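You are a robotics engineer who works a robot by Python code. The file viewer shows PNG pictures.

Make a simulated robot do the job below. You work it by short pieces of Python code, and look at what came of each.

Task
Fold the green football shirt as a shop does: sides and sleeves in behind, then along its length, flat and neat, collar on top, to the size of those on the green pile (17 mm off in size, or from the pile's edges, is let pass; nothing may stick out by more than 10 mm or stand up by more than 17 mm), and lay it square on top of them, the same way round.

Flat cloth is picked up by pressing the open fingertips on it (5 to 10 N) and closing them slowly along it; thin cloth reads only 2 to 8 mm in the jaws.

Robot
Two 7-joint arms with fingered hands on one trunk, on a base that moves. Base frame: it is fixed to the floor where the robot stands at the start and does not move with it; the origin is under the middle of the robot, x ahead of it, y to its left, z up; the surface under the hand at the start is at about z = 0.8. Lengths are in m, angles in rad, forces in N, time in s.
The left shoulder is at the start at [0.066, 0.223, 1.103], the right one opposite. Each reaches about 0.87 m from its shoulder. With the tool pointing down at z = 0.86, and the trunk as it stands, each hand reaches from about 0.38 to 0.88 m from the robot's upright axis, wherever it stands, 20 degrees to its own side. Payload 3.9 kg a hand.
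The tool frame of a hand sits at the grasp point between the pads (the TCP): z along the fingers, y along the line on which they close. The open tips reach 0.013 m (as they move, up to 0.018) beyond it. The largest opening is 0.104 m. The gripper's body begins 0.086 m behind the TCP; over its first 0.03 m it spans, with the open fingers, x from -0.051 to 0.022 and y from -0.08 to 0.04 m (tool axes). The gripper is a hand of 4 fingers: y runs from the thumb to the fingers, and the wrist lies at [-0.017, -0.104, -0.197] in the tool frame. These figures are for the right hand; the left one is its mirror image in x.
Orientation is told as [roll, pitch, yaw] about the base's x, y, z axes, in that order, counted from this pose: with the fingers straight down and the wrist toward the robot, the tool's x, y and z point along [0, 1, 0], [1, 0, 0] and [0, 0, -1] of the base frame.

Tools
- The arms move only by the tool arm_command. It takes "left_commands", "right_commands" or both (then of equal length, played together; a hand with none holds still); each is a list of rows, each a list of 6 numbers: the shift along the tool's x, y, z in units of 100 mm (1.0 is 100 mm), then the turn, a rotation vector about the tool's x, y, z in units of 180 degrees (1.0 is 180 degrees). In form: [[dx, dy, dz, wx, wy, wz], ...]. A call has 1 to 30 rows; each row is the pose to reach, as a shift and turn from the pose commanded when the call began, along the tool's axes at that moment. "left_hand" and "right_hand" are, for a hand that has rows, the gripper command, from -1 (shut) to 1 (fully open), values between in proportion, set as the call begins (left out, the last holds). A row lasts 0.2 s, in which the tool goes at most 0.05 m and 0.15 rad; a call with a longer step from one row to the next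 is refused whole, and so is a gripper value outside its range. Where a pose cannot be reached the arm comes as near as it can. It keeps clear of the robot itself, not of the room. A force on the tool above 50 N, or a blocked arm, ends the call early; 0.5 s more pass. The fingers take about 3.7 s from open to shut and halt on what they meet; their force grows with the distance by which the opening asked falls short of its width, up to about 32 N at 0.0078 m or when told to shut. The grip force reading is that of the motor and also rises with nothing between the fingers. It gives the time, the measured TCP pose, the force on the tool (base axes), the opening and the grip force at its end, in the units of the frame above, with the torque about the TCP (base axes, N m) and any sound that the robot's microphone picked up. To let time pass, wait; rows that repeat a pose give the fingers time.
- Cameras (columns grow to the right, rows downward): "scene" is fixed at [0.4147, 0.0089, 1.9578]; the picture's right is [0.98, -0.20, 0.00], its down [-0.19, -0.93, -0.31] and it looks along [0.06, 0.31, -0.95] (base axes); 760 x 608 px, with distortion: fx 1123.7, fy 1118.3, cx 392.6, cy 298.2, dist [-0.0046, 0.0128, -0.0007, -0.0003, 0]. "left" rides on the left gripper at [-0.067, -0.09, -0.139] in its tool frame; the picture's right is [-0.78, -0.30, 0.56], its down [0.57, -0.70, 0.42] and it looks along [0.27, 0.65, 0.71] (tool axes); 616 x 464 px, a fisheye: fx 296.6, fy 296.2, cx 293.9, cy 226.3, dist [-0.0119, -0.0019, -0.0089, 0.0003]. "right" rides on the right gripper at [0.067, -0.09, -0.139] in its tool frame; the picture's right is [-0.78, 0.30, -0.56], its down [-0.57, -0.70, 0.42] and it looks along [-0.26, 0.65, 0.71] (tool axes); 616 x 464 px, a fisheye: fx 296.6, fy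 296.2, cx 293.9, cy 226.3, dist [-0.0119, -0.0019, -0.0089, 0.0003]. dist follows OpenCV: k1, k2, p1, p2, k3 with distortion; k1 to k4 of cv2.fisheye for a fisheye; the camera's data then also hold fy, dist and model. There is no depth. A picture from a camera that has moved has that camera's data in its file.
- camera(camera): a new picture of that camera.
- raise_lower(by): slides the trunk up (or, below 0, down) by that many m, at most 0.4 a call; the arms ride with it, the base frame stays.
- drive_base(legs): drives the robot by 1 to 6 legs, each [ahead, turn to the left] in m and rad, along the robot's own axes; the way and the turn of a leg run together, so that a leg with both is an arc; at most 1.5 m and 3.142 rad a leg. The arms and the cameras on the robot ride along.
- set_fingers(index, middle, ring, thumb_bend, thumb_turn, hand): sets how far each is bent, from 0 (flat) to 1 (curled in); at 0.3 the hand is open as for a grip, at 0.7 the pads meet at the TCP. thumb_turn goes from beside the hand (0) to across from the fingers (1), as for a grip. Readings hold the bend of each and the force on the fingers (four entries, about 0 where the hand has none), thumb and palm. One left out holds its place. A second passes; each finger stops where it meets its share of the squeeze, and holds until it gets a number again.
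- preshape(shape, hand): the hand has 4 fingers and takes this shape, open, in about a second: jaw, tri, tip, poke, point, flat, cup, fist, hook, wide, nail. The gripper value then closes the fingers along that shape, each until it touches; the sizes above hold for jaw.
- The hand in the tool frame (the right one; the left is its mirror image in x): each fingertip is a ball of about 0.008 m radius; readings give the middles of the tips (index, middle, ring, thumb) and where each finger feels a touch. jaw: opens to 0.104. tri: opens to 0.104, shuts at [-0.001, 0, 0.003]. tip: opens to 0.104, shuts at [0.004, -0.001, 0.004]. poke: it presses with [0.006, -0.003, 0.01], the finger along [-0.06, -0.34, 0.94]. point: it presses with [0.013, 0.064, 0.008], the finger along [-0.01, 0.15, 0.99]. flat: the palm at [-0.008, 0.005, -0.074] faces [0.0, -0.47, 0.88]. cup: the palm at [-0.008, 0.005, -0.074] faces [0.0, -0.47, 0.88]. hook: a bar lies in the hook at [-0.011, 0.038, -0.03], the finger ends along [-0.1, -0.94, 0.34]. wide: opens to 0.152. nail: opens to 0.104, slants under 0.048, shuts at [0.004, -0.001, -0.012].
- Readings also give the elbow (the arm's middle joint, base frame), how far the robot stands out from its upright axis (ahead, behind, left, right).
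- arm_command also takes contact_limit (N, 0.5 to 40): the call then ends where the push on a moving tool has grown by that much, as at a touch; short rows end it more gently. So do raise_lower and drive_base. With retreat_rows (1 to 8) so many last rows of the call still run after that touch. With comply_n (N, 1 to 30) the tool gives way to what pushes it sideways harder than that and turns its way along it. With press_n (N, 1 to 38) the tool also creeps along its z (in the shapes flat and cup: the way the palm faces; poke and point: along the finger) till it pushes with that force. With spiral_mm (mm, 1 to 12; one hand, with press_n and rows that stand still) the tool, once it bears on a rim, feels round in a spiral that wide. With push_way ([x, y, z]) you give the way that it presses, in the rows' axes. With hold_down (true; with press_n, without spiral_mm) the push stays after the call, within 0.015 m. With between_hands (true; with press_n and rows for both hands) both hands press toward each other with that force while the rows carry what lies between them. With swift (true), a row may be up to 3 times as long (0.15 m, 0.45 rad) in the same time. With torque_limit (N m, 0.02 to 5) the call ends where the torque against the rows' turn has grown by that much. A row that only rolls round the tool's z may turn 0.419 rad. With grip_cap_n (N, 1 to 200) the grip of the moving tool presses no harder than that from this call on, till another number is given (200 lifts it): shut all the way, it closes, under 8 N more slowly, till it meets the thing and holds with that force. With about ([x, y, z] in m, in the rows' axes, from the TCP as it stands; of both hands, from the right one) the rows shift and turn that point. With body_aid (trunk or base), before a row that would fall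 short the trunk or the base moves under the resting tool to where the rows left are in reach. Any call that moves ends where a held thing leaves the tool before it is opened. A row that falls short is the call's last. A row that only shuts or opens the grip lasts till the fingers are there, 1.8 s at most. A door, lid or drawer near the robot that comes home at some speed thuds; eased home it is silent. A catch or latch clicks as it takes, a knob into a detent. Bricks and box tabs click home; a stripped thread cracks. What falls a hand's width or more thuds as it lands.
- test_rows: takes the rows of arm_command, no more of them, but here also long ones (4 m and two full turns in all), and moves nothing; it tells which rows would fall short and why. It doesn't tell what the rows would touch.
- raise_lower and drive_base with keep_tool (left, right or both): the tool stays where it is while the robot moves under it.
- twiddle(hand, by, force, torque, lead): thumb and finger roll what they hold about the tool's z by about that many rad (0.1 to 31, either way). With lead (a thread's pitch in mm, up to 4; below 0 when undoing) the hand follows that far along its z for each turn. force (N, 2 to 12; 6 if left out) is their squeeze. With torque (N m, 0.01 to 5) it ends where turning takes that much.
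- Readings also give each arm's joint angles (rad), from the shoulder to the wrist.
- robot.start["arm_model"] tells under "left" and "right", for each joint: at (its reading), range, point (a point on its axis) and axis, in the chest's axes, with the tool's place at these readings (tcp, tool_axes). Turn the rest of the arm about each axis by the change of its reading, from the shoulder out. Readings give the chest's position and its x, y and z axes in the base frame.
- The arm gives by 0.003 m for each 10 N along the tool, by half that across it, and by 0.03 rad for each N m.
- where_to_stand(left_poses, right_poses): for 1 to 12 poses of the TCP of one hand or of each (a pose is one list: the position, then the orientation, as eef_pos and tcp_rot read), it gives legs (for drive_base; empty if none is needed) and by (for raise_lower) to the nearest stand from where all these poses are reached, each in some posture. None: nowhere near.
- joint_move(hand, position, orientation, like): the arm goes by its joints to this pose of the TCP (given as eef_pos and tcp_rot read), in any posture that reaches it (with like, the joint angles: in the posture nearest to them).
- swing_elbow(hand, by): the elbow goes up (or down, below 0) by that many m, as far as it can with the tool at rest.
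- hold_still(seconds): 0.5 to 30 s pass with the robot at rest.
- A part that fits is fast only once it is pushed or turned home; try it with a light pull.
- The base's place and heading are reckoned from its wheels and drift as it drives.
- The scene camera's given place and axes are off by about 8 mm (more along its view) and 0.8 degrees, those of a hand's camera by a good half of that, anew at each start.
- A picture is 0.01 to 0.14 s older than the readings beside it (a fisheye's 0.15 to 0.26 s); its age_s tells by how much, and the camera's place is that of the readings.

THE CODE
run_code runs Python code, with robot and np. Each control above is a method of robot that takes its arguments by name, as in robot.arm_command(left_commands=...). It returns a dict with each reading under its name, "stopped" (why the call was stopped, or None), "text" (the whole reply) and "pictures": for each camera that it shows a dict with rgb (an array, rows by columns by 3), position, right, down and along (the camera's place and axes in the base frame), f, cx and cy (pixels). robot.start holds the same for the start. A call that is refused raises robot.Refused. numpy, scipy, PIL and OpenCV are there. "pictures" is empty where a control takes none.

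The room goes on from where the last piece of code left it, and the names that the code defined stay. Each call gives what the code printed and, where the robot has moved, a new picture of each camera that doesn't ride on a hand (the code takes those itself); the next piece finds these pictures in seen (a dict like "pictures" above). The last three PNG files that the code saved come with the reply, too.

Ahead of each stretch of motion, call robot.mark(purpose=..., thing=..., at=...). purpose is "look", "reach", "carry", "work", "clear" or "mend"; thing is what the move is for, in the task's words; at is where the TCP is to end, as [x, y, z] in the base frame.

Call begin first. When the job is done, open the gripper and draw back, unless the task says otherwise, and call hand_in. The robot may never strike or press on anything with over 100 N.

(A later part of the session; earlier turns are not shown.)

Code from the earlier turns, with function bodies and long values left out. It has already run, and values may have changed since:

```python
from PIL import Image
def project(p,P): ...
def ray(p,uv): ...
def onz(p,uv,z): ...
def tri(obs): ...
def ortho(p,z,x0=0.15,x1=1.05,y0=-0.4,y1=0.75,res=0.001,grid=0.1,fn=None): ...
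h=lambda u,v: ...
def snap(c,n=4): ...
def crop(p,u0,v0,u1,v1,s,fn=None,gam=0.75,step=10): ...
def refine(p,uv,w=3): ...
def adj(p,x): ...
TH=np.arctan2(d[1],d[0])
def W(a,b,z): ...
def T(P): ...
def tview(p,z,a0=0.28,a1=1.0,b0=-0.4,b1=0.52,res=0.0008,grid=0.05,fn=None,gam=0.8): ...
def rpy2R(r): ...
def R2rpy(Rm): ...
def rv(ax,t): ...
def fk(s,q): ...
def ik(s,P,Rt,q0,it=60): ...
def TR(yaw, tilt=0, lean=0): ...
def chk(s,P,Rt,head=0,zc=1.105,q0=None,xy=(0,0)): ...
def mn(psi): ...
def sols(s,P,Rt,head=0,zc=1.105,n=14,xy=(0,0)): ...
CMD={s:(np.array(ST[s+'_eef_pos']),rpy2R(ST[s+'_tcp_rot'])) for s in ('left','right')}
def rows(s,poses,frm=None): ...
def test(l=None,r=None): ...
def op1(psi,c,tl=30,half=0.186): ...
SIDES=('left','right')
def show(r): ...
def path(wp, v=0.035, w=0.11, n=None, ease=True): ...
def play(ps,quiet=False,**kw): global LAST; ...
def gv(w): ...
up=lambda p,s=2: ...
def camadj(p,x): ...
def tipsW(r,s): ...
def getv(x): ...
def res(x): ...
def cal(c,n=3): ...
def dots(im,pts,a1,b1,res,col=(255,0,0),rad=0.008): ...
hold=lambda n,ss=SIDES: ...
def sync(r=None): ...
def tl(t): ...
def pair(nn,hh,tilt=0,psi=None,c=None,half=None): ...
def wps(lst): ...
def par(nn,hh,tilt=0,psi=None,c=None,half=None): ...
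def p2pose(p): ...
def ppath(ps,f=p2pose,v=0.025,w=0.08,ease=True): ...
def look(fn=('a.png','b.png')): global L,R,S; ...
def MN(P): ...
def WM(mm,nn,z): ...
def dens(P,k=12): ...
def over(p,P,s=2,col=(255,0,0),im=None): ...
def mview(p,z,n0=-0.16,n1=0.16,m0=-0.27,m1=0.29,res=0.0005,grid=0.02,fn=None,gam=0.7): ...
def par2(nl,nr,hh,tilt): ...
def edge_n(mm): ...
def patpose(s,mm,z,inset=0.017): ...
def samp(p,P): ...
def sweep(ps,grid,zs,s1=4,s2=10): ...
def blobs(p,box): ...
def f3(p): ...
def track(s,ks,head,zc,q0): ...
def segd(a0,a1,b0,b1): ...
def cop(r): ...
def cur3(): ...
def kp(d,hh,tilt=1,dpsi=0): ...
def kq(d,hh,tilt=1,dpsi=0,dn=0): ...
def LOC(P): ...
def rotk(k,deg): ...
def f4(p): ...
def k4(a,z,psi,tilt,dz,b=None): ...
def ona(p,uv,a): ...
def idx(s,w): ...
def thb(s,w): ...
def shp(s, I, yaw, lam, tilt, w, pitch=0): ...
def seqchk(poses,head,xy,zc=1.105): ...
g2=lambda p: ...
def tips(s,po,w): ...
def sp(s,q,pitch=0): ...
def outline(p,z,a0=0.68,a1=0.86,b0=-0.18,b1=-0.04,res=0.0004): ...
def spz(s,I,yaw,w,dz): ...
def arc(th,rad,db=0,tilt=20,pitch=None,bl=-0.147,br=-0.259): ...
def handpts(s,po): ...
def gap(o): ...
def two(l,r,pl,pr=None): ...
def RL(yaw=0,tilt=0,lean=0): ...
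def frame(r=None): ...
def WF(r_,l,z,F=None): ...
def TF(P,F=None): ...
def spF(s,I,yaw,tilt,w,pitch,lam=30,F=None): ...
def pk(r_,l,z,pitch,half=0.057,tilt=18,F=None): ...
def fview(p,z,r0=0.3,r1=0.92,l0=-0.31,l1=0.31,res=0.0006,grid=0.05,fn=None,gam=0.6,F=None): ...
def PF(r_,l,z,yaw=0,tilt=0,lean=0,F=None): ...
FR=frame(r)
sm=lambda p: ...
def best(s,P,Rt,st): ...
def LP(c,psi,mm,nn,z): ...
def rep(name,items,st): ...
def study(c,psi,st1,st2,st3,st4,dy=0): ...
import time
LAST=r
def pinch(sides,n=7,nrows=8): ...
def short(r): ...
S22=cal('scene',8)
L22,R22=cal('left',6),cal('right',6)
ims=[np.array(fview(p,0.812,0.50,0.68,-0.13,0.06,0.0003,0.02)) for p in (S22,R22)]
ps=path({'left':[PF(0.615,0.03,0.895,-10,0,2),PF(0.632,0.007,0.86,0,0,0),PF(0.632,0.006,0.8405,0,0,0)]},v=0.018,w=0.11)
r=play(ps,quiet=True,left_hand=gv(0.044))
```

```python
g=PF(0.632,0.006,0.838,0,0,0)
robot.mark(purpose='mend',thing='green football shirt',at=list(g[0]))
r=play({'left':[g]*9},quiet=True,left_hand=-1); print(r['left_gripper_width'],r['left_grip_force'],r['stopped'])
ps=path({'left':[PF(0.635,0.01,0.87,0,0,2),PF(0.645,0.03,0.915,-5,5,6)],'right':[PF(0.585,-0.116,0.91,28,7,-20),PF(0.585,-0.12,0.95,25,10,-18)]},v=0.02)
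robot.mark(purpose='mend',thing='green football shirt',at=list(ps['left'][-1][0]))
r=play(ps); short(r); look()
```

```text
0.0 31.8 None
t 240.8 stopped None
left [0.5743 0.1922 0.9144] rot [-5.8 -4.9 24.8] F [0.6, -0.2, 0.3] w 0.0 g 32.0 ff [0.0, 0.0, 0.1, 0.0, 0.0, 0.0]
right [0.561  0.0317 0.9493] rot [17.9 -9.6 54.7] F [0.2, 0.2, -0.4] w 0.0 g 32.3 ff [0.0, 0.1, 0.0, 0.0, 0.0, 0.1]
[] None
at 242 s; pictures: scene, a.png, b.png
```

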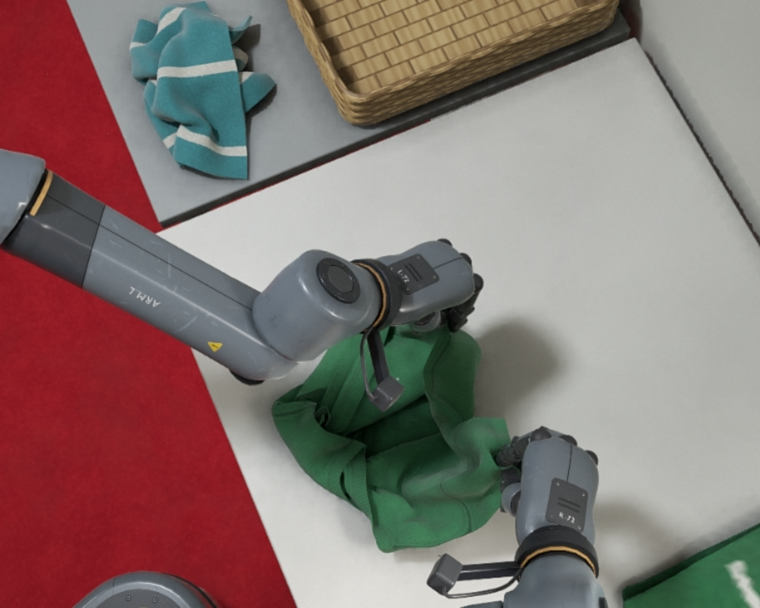

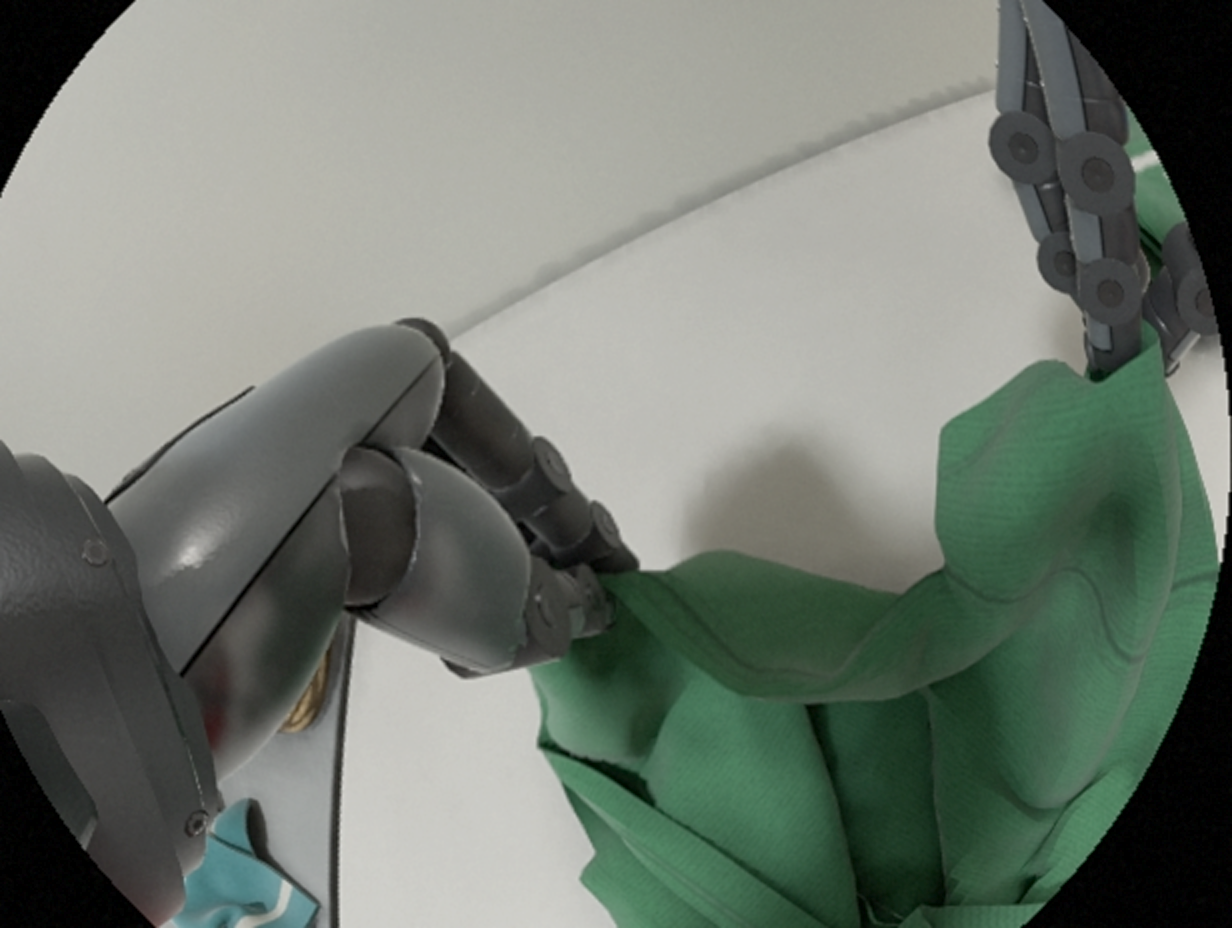

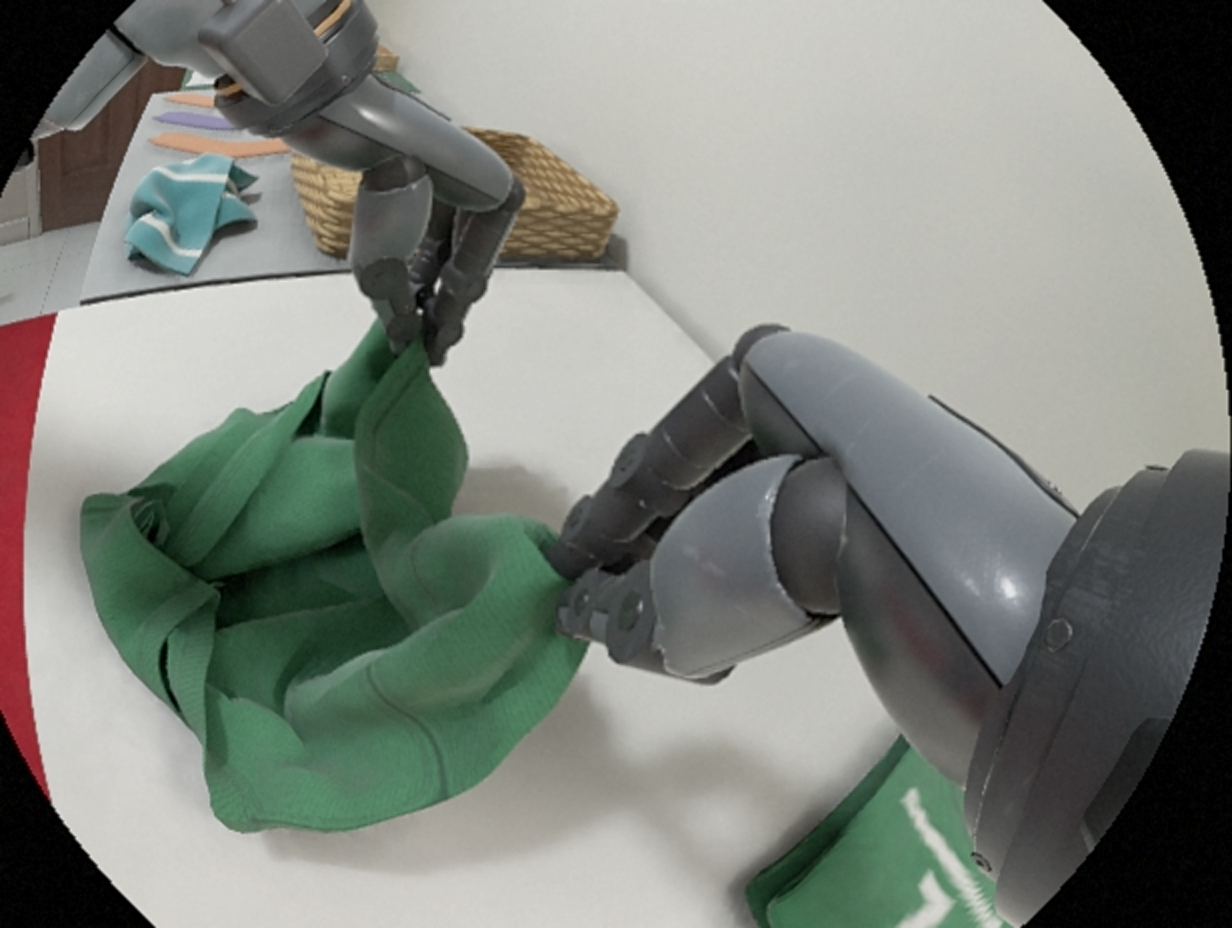

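```python
def study2(c,psi,st1,st3,dy=-12):
    y=psi-90; print(c,psi); Lp=lambda *a:LP(c,psi,*a)
    hi=(*st1[:3],1.25)
    rep('hang',[('R0','right',Lp(-0.105,-0.15,1.33),TR(y+15,55)),('L0','left',Lp(0.21,-0.15,1.19),TR(y,40)),('R0b','right',Lp(-0.105,-0.07,1.22),TR(y+15,45))],hi)
    rep('side1',[('R0b','right',Lp(-0.105,-0.05,1.2),TR(y+15,50)),('R1','right',Lp(-0.105,0.14,0.97),TR(y+10,25)),('L1','left',Lp(0.21,0.1,0.85),TR(y,20)),
        ('R2','right',Lp(-0.105,-0.06,0.83),TR(y+10,25))],st1)
    rep('side2',[('R0','right',Lp(-0.11,-0.238,0.817),TR(y+20,0)),('L0','left',Lp(0.205,-0.147,0.817),TR(y,0)),('R1','right',Lp(-0.11,-0.09,0.97),TR(y+20,0)),('R2','right',Lp(-0.11,0.06,0.83),TR(y+15,-5)),('L2','left',Lp(0.205,-0.03,0.825),TR(y,0))],st1)
    rep('half',[('L0','left',Lp(0.205,-0.065,0.817),TR(psi+dy/2,0,8)),('R0','right',Lp(0.205,0.065,0.817),TR(psi+dy/2,0,-8)),('L1','left',Lp(0,-0.065,1.03),TR(psi+dy,15,8)),('R1','right',Lp(0,0.065,1.03),TR(psi+dy,15,-8)),
       ('L2','left',Lp(-0.185,-0.065,0.817),TR(psi+dy,0,8)),('R2','right',Lp(-0.185,0.065,0.817),TR(psi+dy,0,-8))],st3)
    m,n=mn(psi);c=np.array(c)
    print('   neartip',(c-0.11*m-0.257*n).round(3),'nearhem',(c+0.222*m-0.165*n).round(3),'farsh',(c-0.2*m+0.09*n).round(3),'farhem',(c+0.222*m+0.09*n).round(3))
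print(T([FR[0],FR[1],0]),np.degrees(FR[2]-TH))
study2((0.61,0.14),66,(-0.033,-0.026,17,1.105),(0.0,-0.005,36,1.13))
study2((0.61,0.14),66,(-0.033,-0.026,5,1.105),(0.0,-0.005,30,1.13))
study2((0.61,0.15),72,(-0.033,-0.026,17,1.105),(0.0,-0.005,40,1.13))
study2((0.61,0.15),72,(-0.033,-0.026,5,1.105),(-0.033,-0.026,36,1.11))
```

```text
[-0.03326567 -0.0264933   0.        ] 17.162138137267874
(0.61, 0.14) 66
   hang (-0.033, -0.026, 17, 1.25) R0:0.19 L0:0.72 R0b:0.27
   side1 (-0.033, -0.026, 17, 1.105) R0b:0.17 R1:0.38 L1:-1.00 R2:0.31
   side2 (-0.033, -0.026, 17, 1.105) R0:0.09 L0:1.00 R1:0.28 R2:0.35 L2:0.79
   half (0.0, -0.005, 36, 1.13) L0:0.35 R0:0.57 L1:0.24 R1:0.50 L2:0.19 R2:0.38
   neartip [0.33  0.144] nearhem [0.55 0.41] farsh [ 0.611 -0.079] farhem [0.783 0.306]
(0.61, 0.14) 66
   hang (-0.033, -0.026, 5, 1.25) R0:0.10 L0:0.61 R0b:0.19
   side1 (-0.033, -0.026, 5, 1.105) R0b:0.23 R1:0.48 L1:0.51 R2:0.37
   side2 (-0.033, -0.026, 5, 1.105) R0:0.16 L0:0.85 R1:0.37 R2:0.43 L2:1.01
   half (0.0, -0.005, 30, 1.13) L0:0.52 R0:-1.00 L1:0.18 R1:0.58 L2:0.19 R2:0.40
   neartip [0.33  0.144] nearhem [0.55 0.41] farsh [ 0.611 -0.079] farhem [0.783 0.306]
(0.61, 0.15) 72
   hang (-0.033, -0.026, 17, 1.25) R0:0.21 L0:0.56 R0b:0.35
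   side1 (-0.033, -0.026, 17, 1.105) R0b:0.21 R1:0.50 L1:-1.00 R2:0.41
   side2 (-0.033, -0.026, 17, 1.105) R0:0.15 L0:0.90 R1:0.27 R2:0.44 L2:1.02
   half (0.0, -0.005, 40, 1.13) L0:0.43 R0:0.71 L1:0.20 R1:0.54 L2:0.05 R2:0.47
   neartip [0.332 0.125] nearhem [0.522 0.412] farsh [ 0.634 -0.068] farhem [0.764 0.333]
(0.61, 0.15) 72
   hang (-0.033, -0.026, 5, 1.25) R0:0.18 L0:0.46 R0b:0.27
   side1 (-0.033, -0.026, 5, 1.105) R0b:0.29 R1:0.60 L1:0.84 R2:0.39
   side2 (-0.033, -0.026, 5, 1.105) R0:0.23 L0:0.72 R1:0.44 R2:0.51 L2:1.03
   half (-0.033, -0.026, 36, 1.11) L0:0.42 R0:-1.00 L1:0.25 R1:0.75 L2:0.13 R2:0.58
   neartip [0.332 0.125] nearhem [0.522 0.412] farsh [ 0.634 -0.068] farhem [0.764 0.333]
at 242 s; pictures: none, as the robot has not moved
```

```python
c_=np.array([0.62,0.135]);psi_=66
Lp=lambda *a:LP(c_,psi_,*a)
for st in [(-0.033,-0.026,8,1.25),(-0.033,-0.026,17,1.25),(-0.033,-0.026,17,1.15),(-0.09,-0.04,12,1.25)]:
    print(st)
    for nn,z in ((-0.24,1.32),(-0.12,1.22)):
        print('  R',nn,' | '.join(f'yaw{y}:'+','.join(f"{best('right',Lp(-0.105,nn,z),TR(y,t),st):.2f}" for t in (20,45,70)) for y in (-10,15,40,65)))
    print('  L',' | '.join(f'yaw{y}:'+','.join(f"{best('left',Lp(0.21,-0.24,1.18),TR(y,t),st):.2f}" for t in (20,45,70)) for y in (-24,0)))
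```

```text
(-0.033, -0.026, 8, 1.25)
  R -0.24 yaw-10:0.11,0.06,0.06 | yaw15:0.26,0.05,0.32 | yaw40:0.20,0.07,0.10 | yaw65:0.24,-1.00,0.08
  R -0.12 yaw-10:0.09,0.16,0.40 | yaw15:0.22,0.31,0.38 | yaw40:0.25,0.12,0.25 | yaw65:0.31,0.21,0.41
  L yaw-24:0.60,0.51,0.54 | yaw0:0.37,0.28,0.37
(-0.033, -0.026, 17, 1.25)
  R -0.24 yaw-10:0.10,0.05,0.11 | yaw15:0.17,0.05,0.24 | yaw40:0.10,-1.00,-1.00 | yaw65:0.13,-1.00,-1.00
  R -0.12 yaw-10:0.07,0.21,0.35 | yaw15:0.09,0.20,0.27 | yaw40:0.12,-1.00,0.12 | yaw65:0.19,0.13,0.10
  L yaw-24:0.66,0.58,0.62 | yaw0:0.44,0.35,0.45
(-0.033, -0.026, 17, 1.15)
  R -0.24 yaw-10:0.06,0.05,0.07 | yaw15:0.20,0.07,0.26 | yaw40:0.30,0.07,-1.00 | yaw65:0.35,0.07,-1.00
  R -0.12 yaw-10:0.07,0.06,0.21 | yaw15:0.21,0.11,0.24 | yaw40:0.22,-1.00,-1.00 | yaw65:0.32,0.10,0.26
  L yaw-24:0.77,0.61,0.58 | yaw0:0.54,0.45,0.37
(-0.09, -0.04, 12, 1.25)
  R -0.24 yaw-10:0.09,0.06,0.11 | yaw15:0.31,0.13,0.37 | yaw40:0.30,0.15,0.18 | yaw65:0.36,0.13,0.21
  R -0.12 yaw-10:0.15,0.19,0.41 | yaw15:0.35,0.36,0.49 | yaw40:0.36,0.25,0.36 | yaw65:0.45,0.35,0.33
  L yaw-24:0.84,0.75,0.80 | yaw0:0.61,0.50,0.59
at 242 s; pictures: none, as the robot has not moved
```

```python
robot.mark(purpose='mend',thing='green football shirt',at=list(Lp(-0.10,-0.14,1.33)))
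r=robot.raise_lower(by=0.13); LAST=r; print(r['stopped'])
r=robot.drive_base(legs=[[0,-0.16]]); LAST=r; print(r['stopped']); FR=frame(r); sync()
print(FR,np.degrees(FR[2]-TH)); show(r)
def lay1(nn,z,yr,tr,yl,tl_,dz=0.135,mr=-0.10,ml=0.205,dn=0):
    return {'right':(Lp(mr,nn,z),TR(yr,tr)),'left':(Lp(ml,nn+dn,z-dz),TR(yl,tl_))}
wp=wps([lay1(-0.07,1.2,25,15,-10,15,0.10,-0.085,0.16),lay1(-0.15,1.335,20,22,-22,25)])
ps=path(wp,v=0.035,w=0.11)
print(len(ps['left']),test(ps['left'],ps['right'])[:400])
```

```text
None
None
(-0.0255, -0.036, 0.361) 8.109404974200867
t 245.9 stopped None
left [0.6017 0.0909 1.0443] rot [-5.8 -4.9 15.2] F [0.0, -0.3, 0.2] w 0.0 g 31.7 ff [0.0, 0.0, 0.1, 0.0, 0.0, 0.1]
right [ 0.5633 -0.0659  1.0793] rot [18.  -9.7 45.6] F [0.0, 0.1, -0.9] w 0.0 g 31.6 ff [0.0, 0.0, 0.0, 0.0, 0.0, 0.1]
14 every row is in reach
left fingertips at the last pose, as now bent (base frame): [[0.469, 0.491, 1.197], [0.477, 0.508, 1.196], [0.475, 0.527, 1.199], [0.464, 0.505, 1.195]]
right fingertips at the last pose, as now bent (base frame): [[0.409, 0.208, 1.333], [0.421, 0.195, 1.333], [0.425, 0.176, 1.336], [0.405, 0.194, 1.33]]
at 246 s; pictures: scene
```

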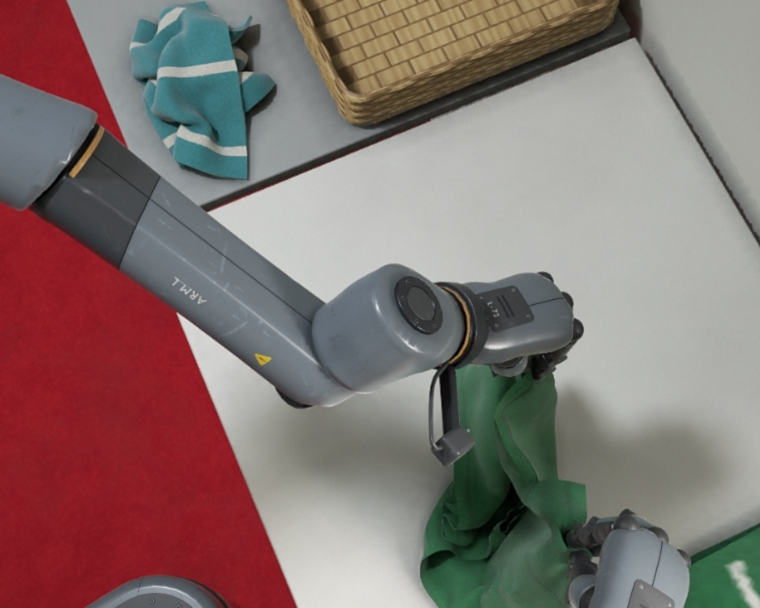

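```python
robot.mark(purpose='mend',thing='green football shirt',at=list(ps['right'][-1][0]))
r=play(ps); short(r); print(r['left_elbow'],r['right_elbow'],r['left_joint angles'],r['right_joint angles'])
r=robot.hold_still(seconds=0.5); look()
```

```text
t 249.7 stopped None
left [0.5652 0.3741 1.2064] rot [ -0.6 -25.3  -9.7] F [-4.7, -27.0, 11.7] w 0.0 g 31.9 ff [0.1, 0.1, 0.1, 0.1, 0.0, 0.1]
right [0.4437 0.1128 1.3286] rot [  0.2 -21.9  33.1] F [5.3, 26.7, -12.3] w 0.0 g 32.2 ff [0.0, 0.0, 0.0, 0.0, 0.1, 0.0]
[] None
[-0.0481, 0.4703, 1.3571] [0.4099, -0.2029, 1.3471] [1.901, 1.73, -1.805, 1.85, 2.15, -0.45, -0.258] [1.733, 0.801, -0.965, 2.157, 1.002, -1.669, 1.44]
at 252 s; pictures: scene, a.png, b.png
```

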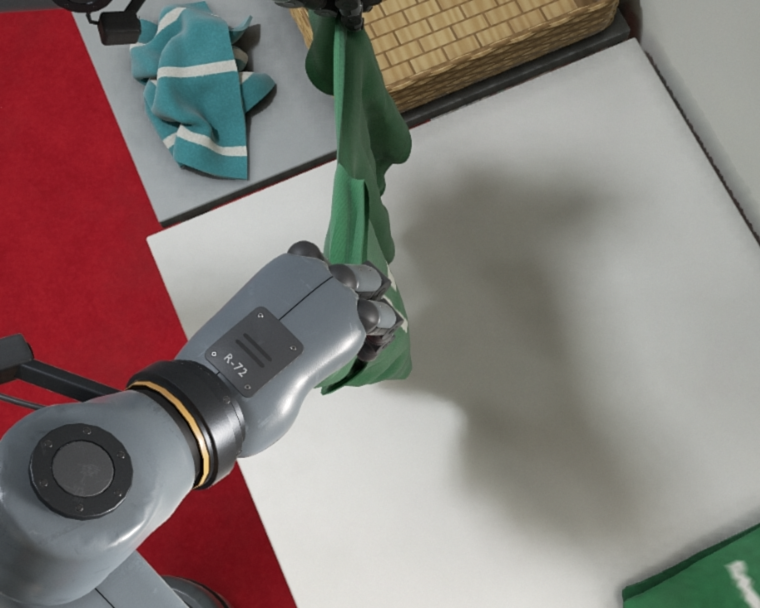

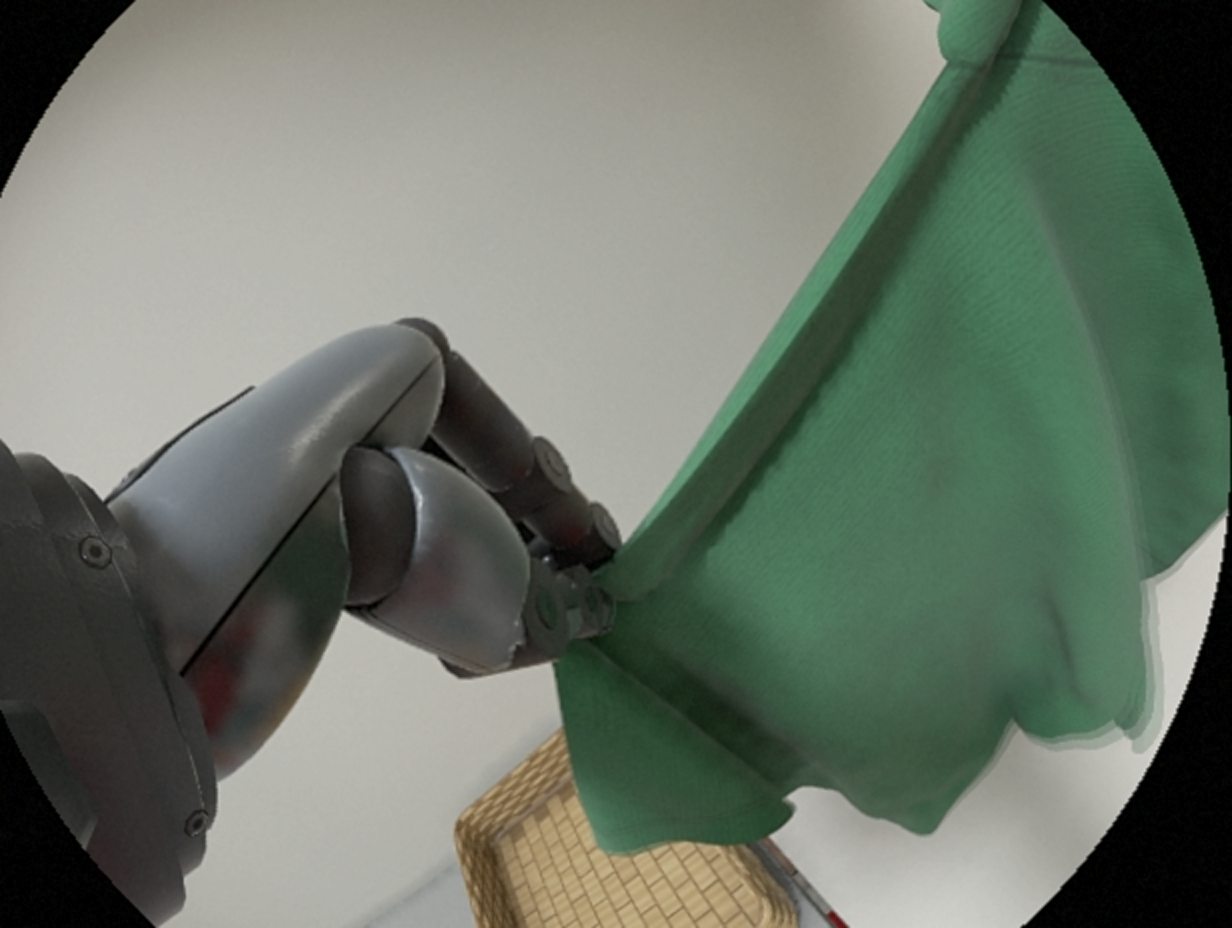

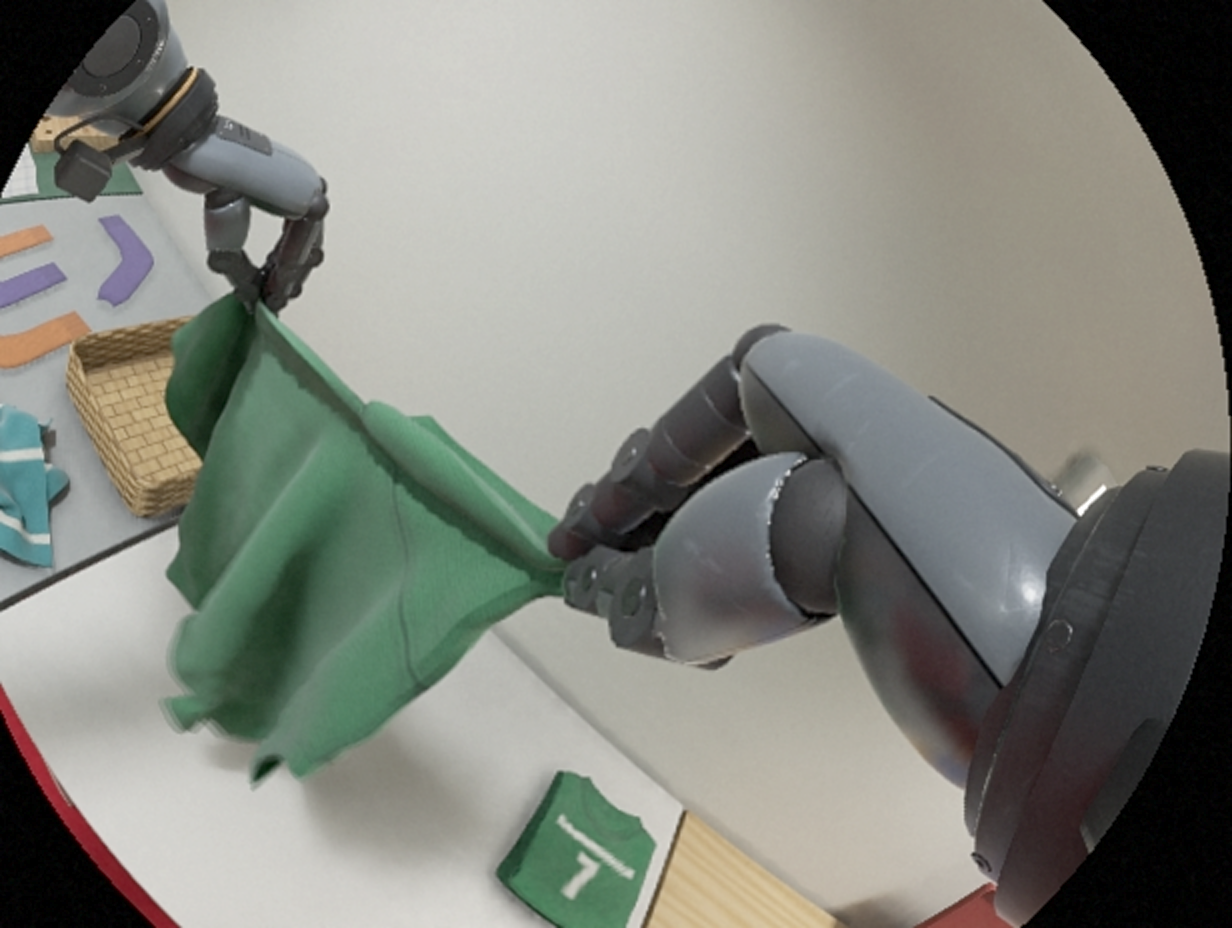

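```python
d=CMD['left'][0]-CMD['right'][0]; print(np.linalg.norm(d))
tgt={'left':(Lp(0.172,-0.15,1.24),CMD['left'][1]),'right':CMD['right']}
print(np.linalg.norm(tgt['left'][0]-tgt['right'][0]))
ps=path(wps([tgt]),v=0.02)
for s in SIDES: ps[s]+=[ps[s][-1]]*2
robot.mark(purpose='mend',thing='green football shirt',at=list(ps['left'][-1][0]))
r=play(ps); short(r); print(np.linalg.norm(np.subtract(r['left_eef_pos'],r['right_eef_pos'])))
time.sleep(1.5); look()
```

```text
0.33354160160315827
0.28811282512238146
t 253.9 stopped None
left [0.5523 0.3519 1.2418] rot [ -0.1 -25.1  -9.6] F [-1.4, -9.0, 2.9] w 0.0 g 31.7 ff [0.0, 0.1, 0.0, 0.0, 0.0, 0.0]
right [0.4421 0.1084 1.334 ] rot [  0.2 -22.1  32.6] F [2.0, 8.9, -3.5] w 0.0 g 32.0 ff [0.0, 0.0, 0.0, 0.0, 0.1, 0.0]
[] None
0.28267587445694764
at 255 s; pictures: scene, a.png, b.png
```

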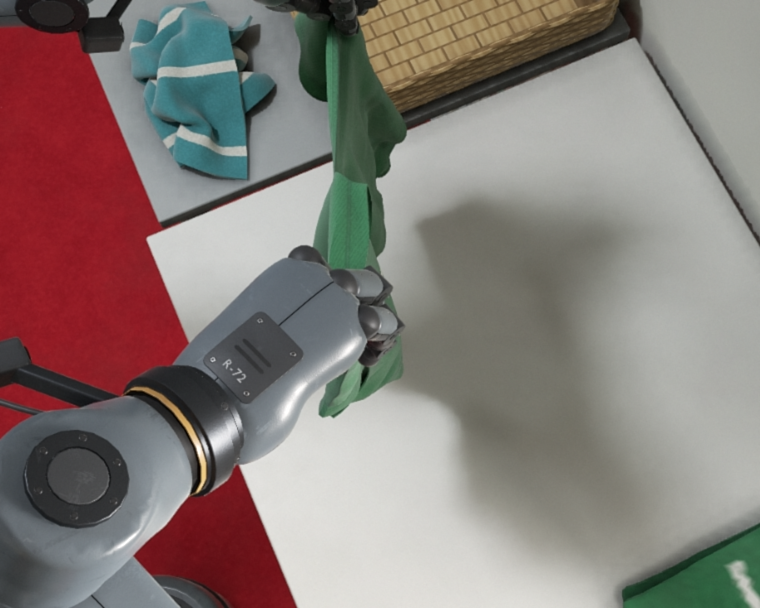

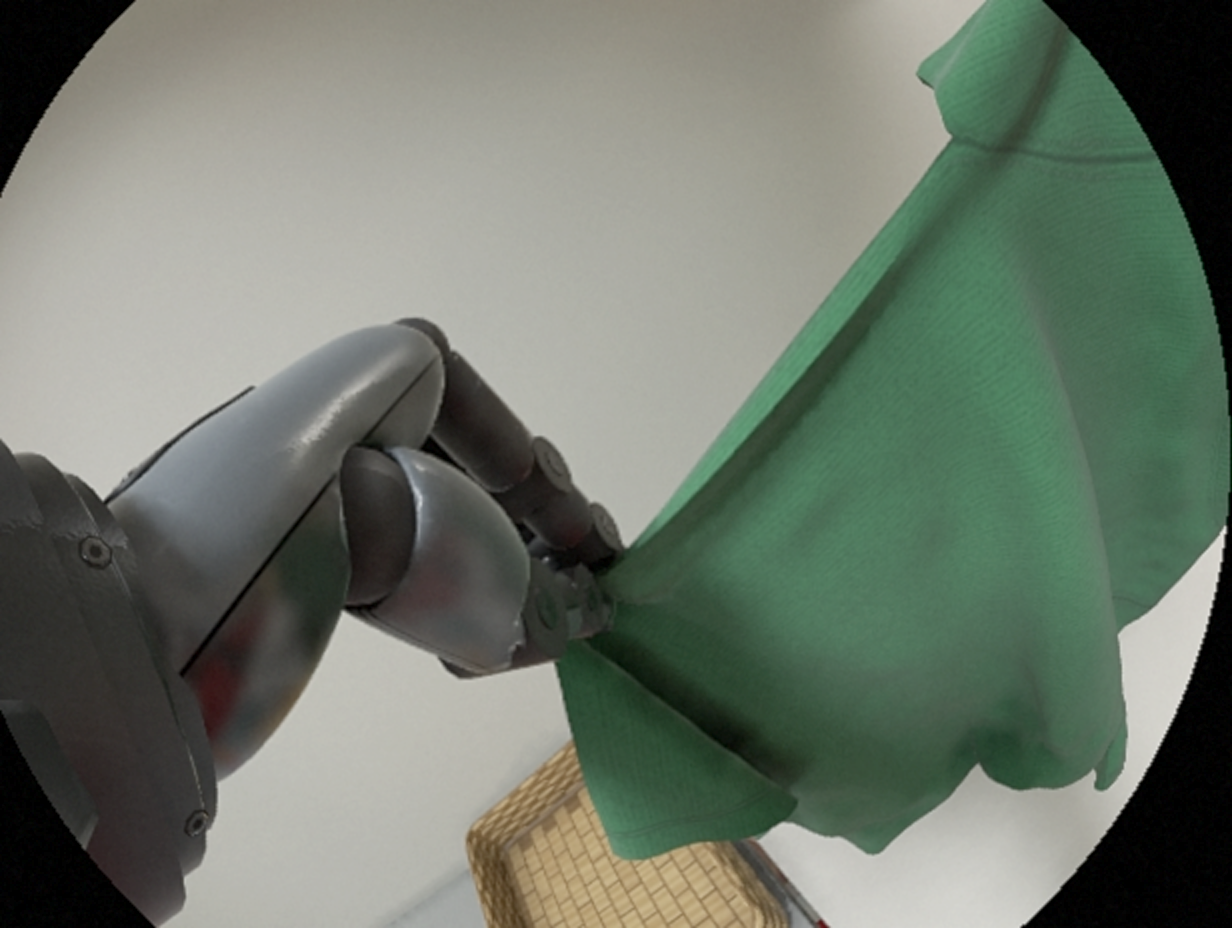

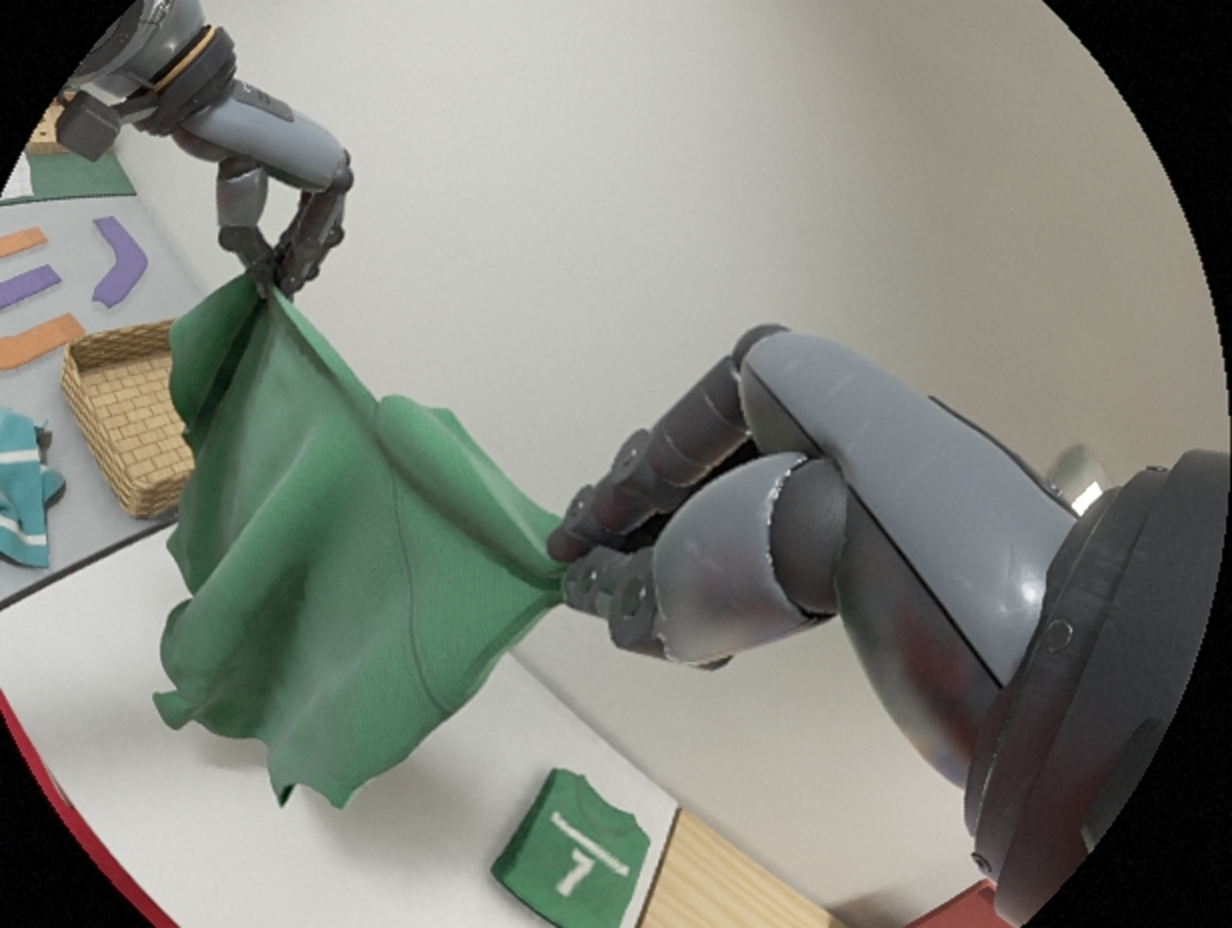

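```python
u=CMD['left'][0]-CMD['right'][0]; u/=np.linalg.norm(u)
P0_=CMD['right'][0]
g=(P0_+u*0.312,CMD['left'][1])
ps=path({'left':[g]},v=0.006)
ps['left']=[CMD['left']]*2+ps['left']+[g]*2
print(len(ps['left']))
robot.mark(purpose='mend',thing='green football shirt',at=list(g[0]))
r=play(ps,left_hand=-1,grip_cap_n=2.5); short(r); print(np.linalg.norm(np.subtract(r['left_eef_pos'],r['right_eef_pos'])))
time.sleep(1.0); look()
```

```text
9
t 256.7 stopped None
left [0.5609 0.3715 1.2343] rot [ -0.1 -25.2  -9.8] F [-1.7, -9.7, 3.5] w 0.0 g 3.0 ff [0.1, 0.0, 0.1, 0.0, 0.0, 0.0]
right [0.4424 0.1085 1.3341] rot [  0.2 -22.1  32.6] F [2.1, 9.5, -3.6] w 0.0 g 31.9 ff [0.1, 0.0, 0.1, 0.0, 0.0, 0.1]
[] None
0.3052488329216019
at 259 s; pictures: scene, a.png, b.png
```

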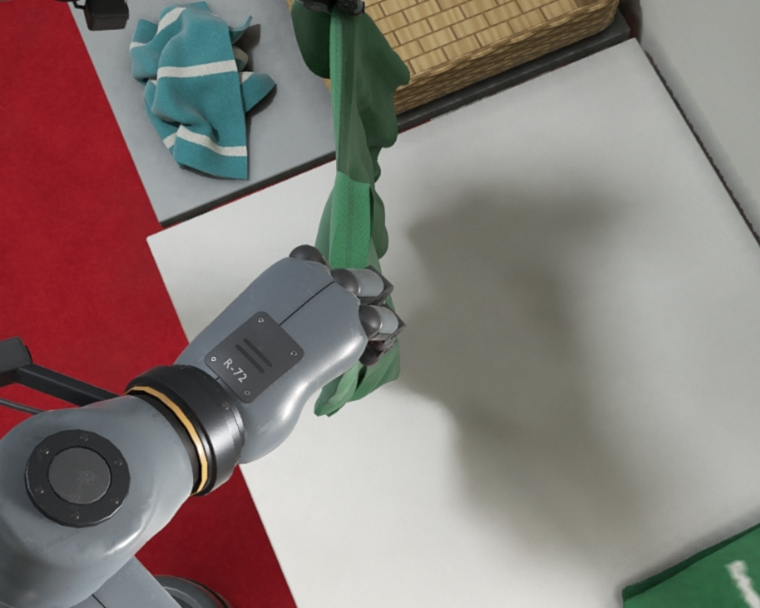

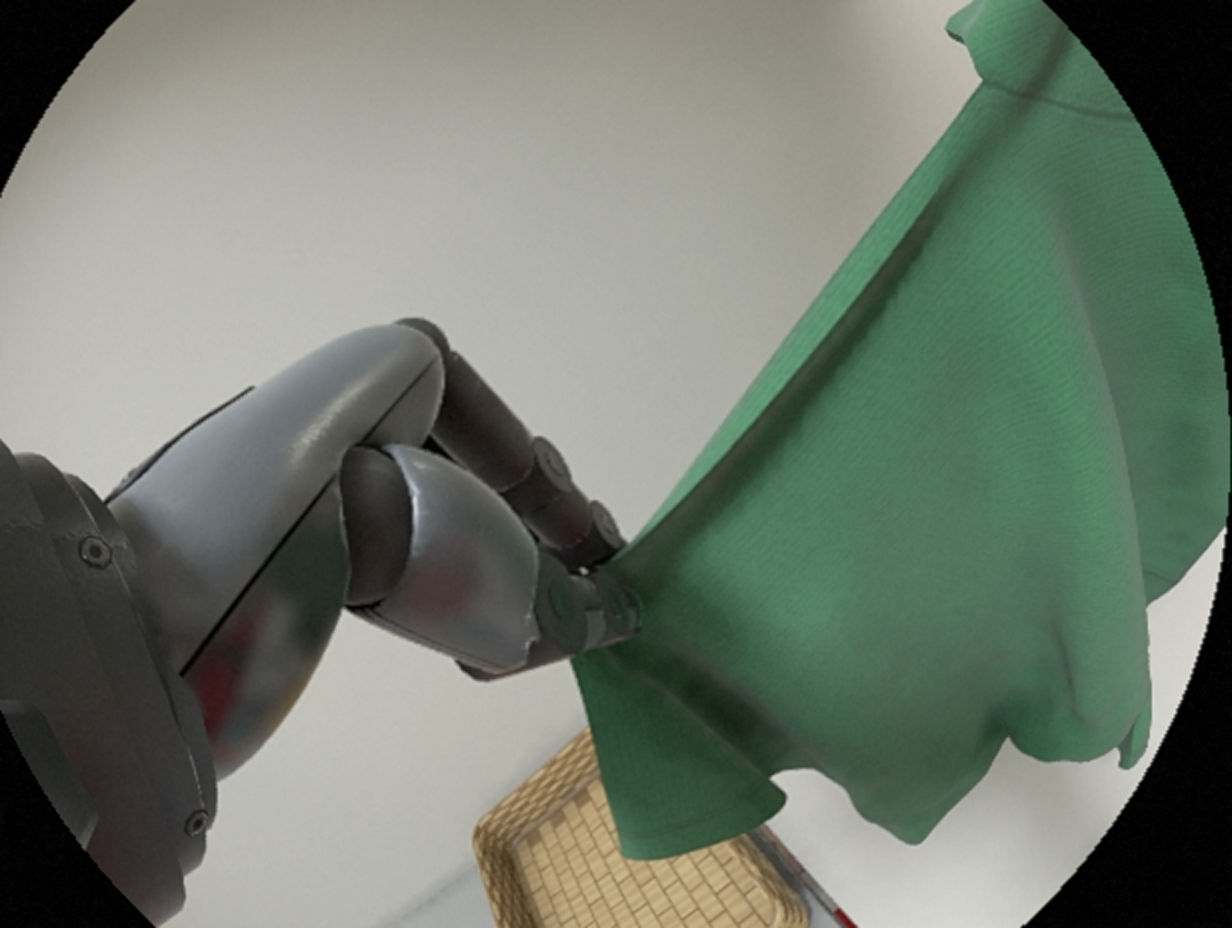

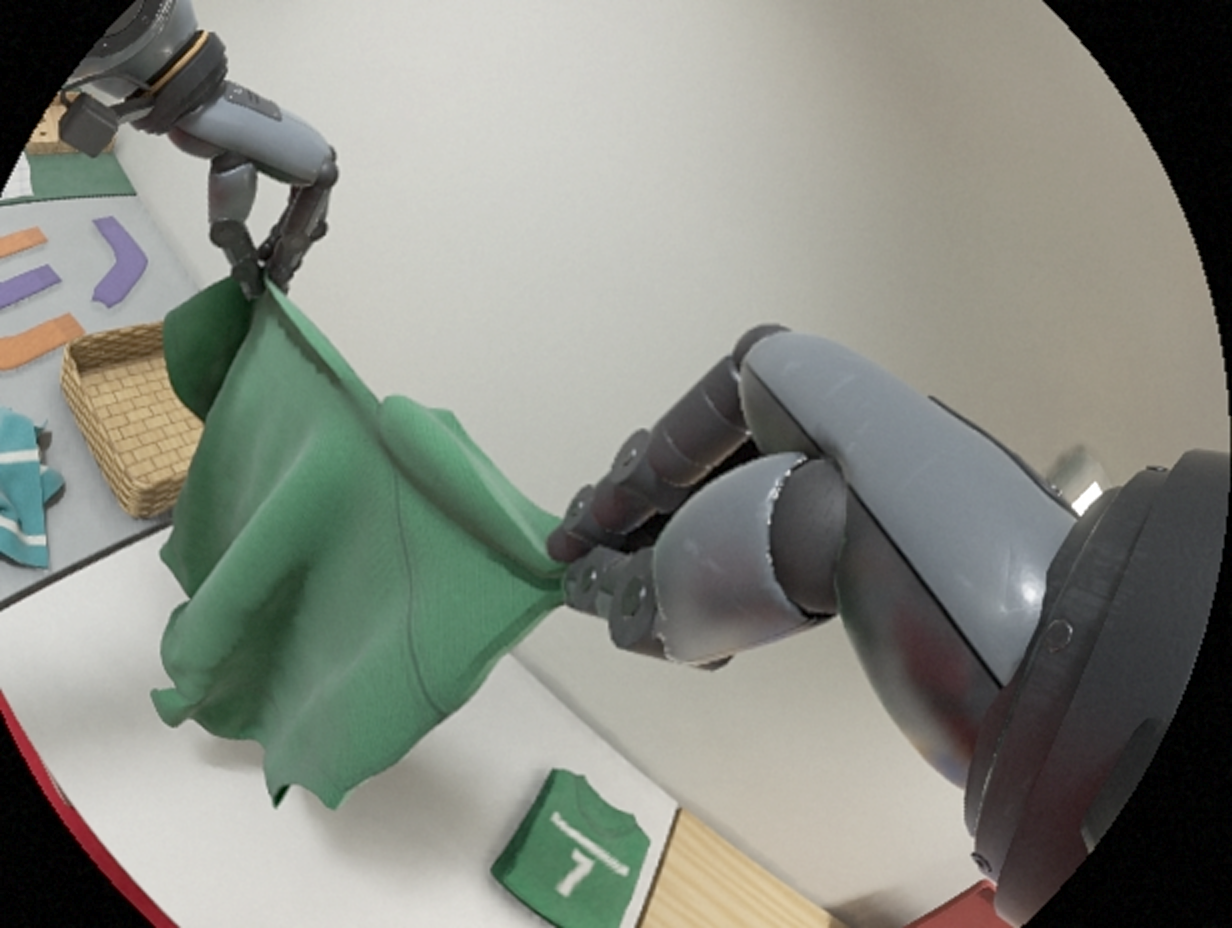

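```python
L,R=cal('left',4),cal('right',4)
crop(L,270,260,420,440,5.5,'a.png',gam=0.5)
crop(R,70,110,170,230,8,'b.png',gam=0.5)
X,e=tri([(L,h(624,857)),(R,h(165,318))]); print(T(X).round(3),e,np.linalg.norm(X-LAST['left_eef_pos']))
```

```text
[0.535 0.438 1.153] [np.float64(7.550915155124475e-05), np.float64(7.550915155110595e-05)] 0.10782577535090757
at 259 s; pictures: a.png, b.png
```

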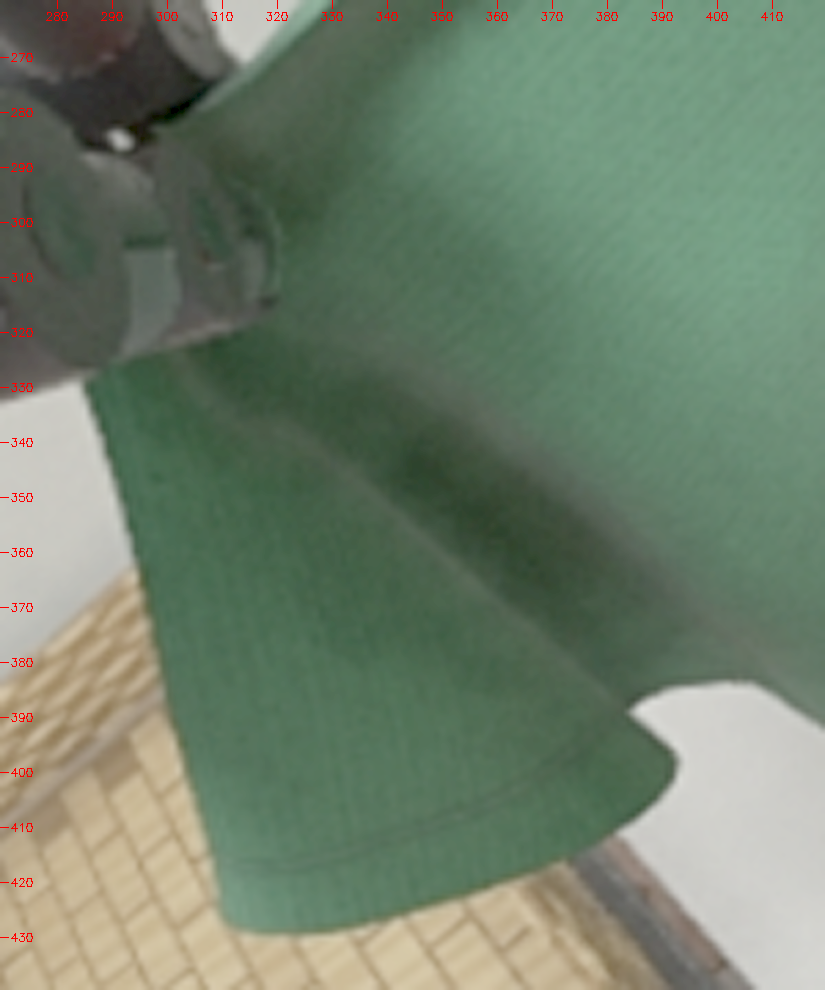

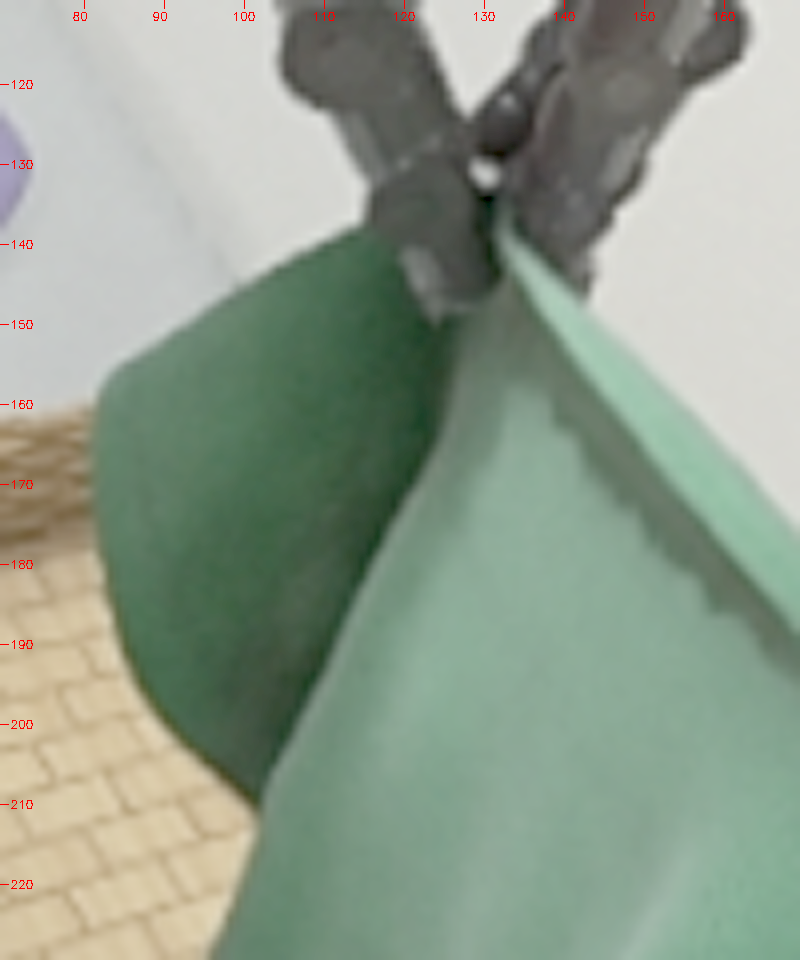

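```python
m_,n_=mn(psi_); mW=W(*m_,0); PR=CMD['right'][0].copy()
def seam(slope,d,lean): 
    return (PR+d*(np.cos(np.radians(slope))*mW+np.array([0,0,-np.sin(np.radians(slope))])),TR(-24,20,lean))
ps=path({'left':[seam(28,0.29,10),seam(42,0.287,24),seam(54,0.293,36)]},v=0.028,w=0.11)
sl=[seam(54,d,36) for d in np.arange(0.299,0.341,0.006)]
ps['left']+=sl+[sl[-1]]
print(len(ps['left']),test(ps['left'])[:80])
robot.mark(purpose='mend',thing='green football shirt',at=list(ps['left'][-1][0]))
r=play(ps,left_hand=-1,grip_cap_n=2.0); short(r); print(np.linalg.norm(np.subtract(r['left_eef_pos'],r['right_eef_pos'])))
time.sleep(0.5); look()
```

```text
18 every row is in reach
left fingertips at the last pose, as now bent (base frame)
t 262.4 stopped None
left [0.5241 0.2877 1.0628] rot [-36.  -20.3 -11.3] F [-1.0, -5.7, 7.9] w 0.0 g 2.3 ff [0.0, 0.0, 0.1, 0.0, 0.0, 0.0]
right [0.4434 0.1072 1.331 ] rot [  0.1 -21.8  32.7] F [1.3, 5.4, -8.1] w 0.0 g 32.0 ff [0.0, 0.0, 0.0, 0.1, 0.1, 0.0]
[] None
0.333183402947986
at 264 s; pictures: scene, a.png, b.png
```

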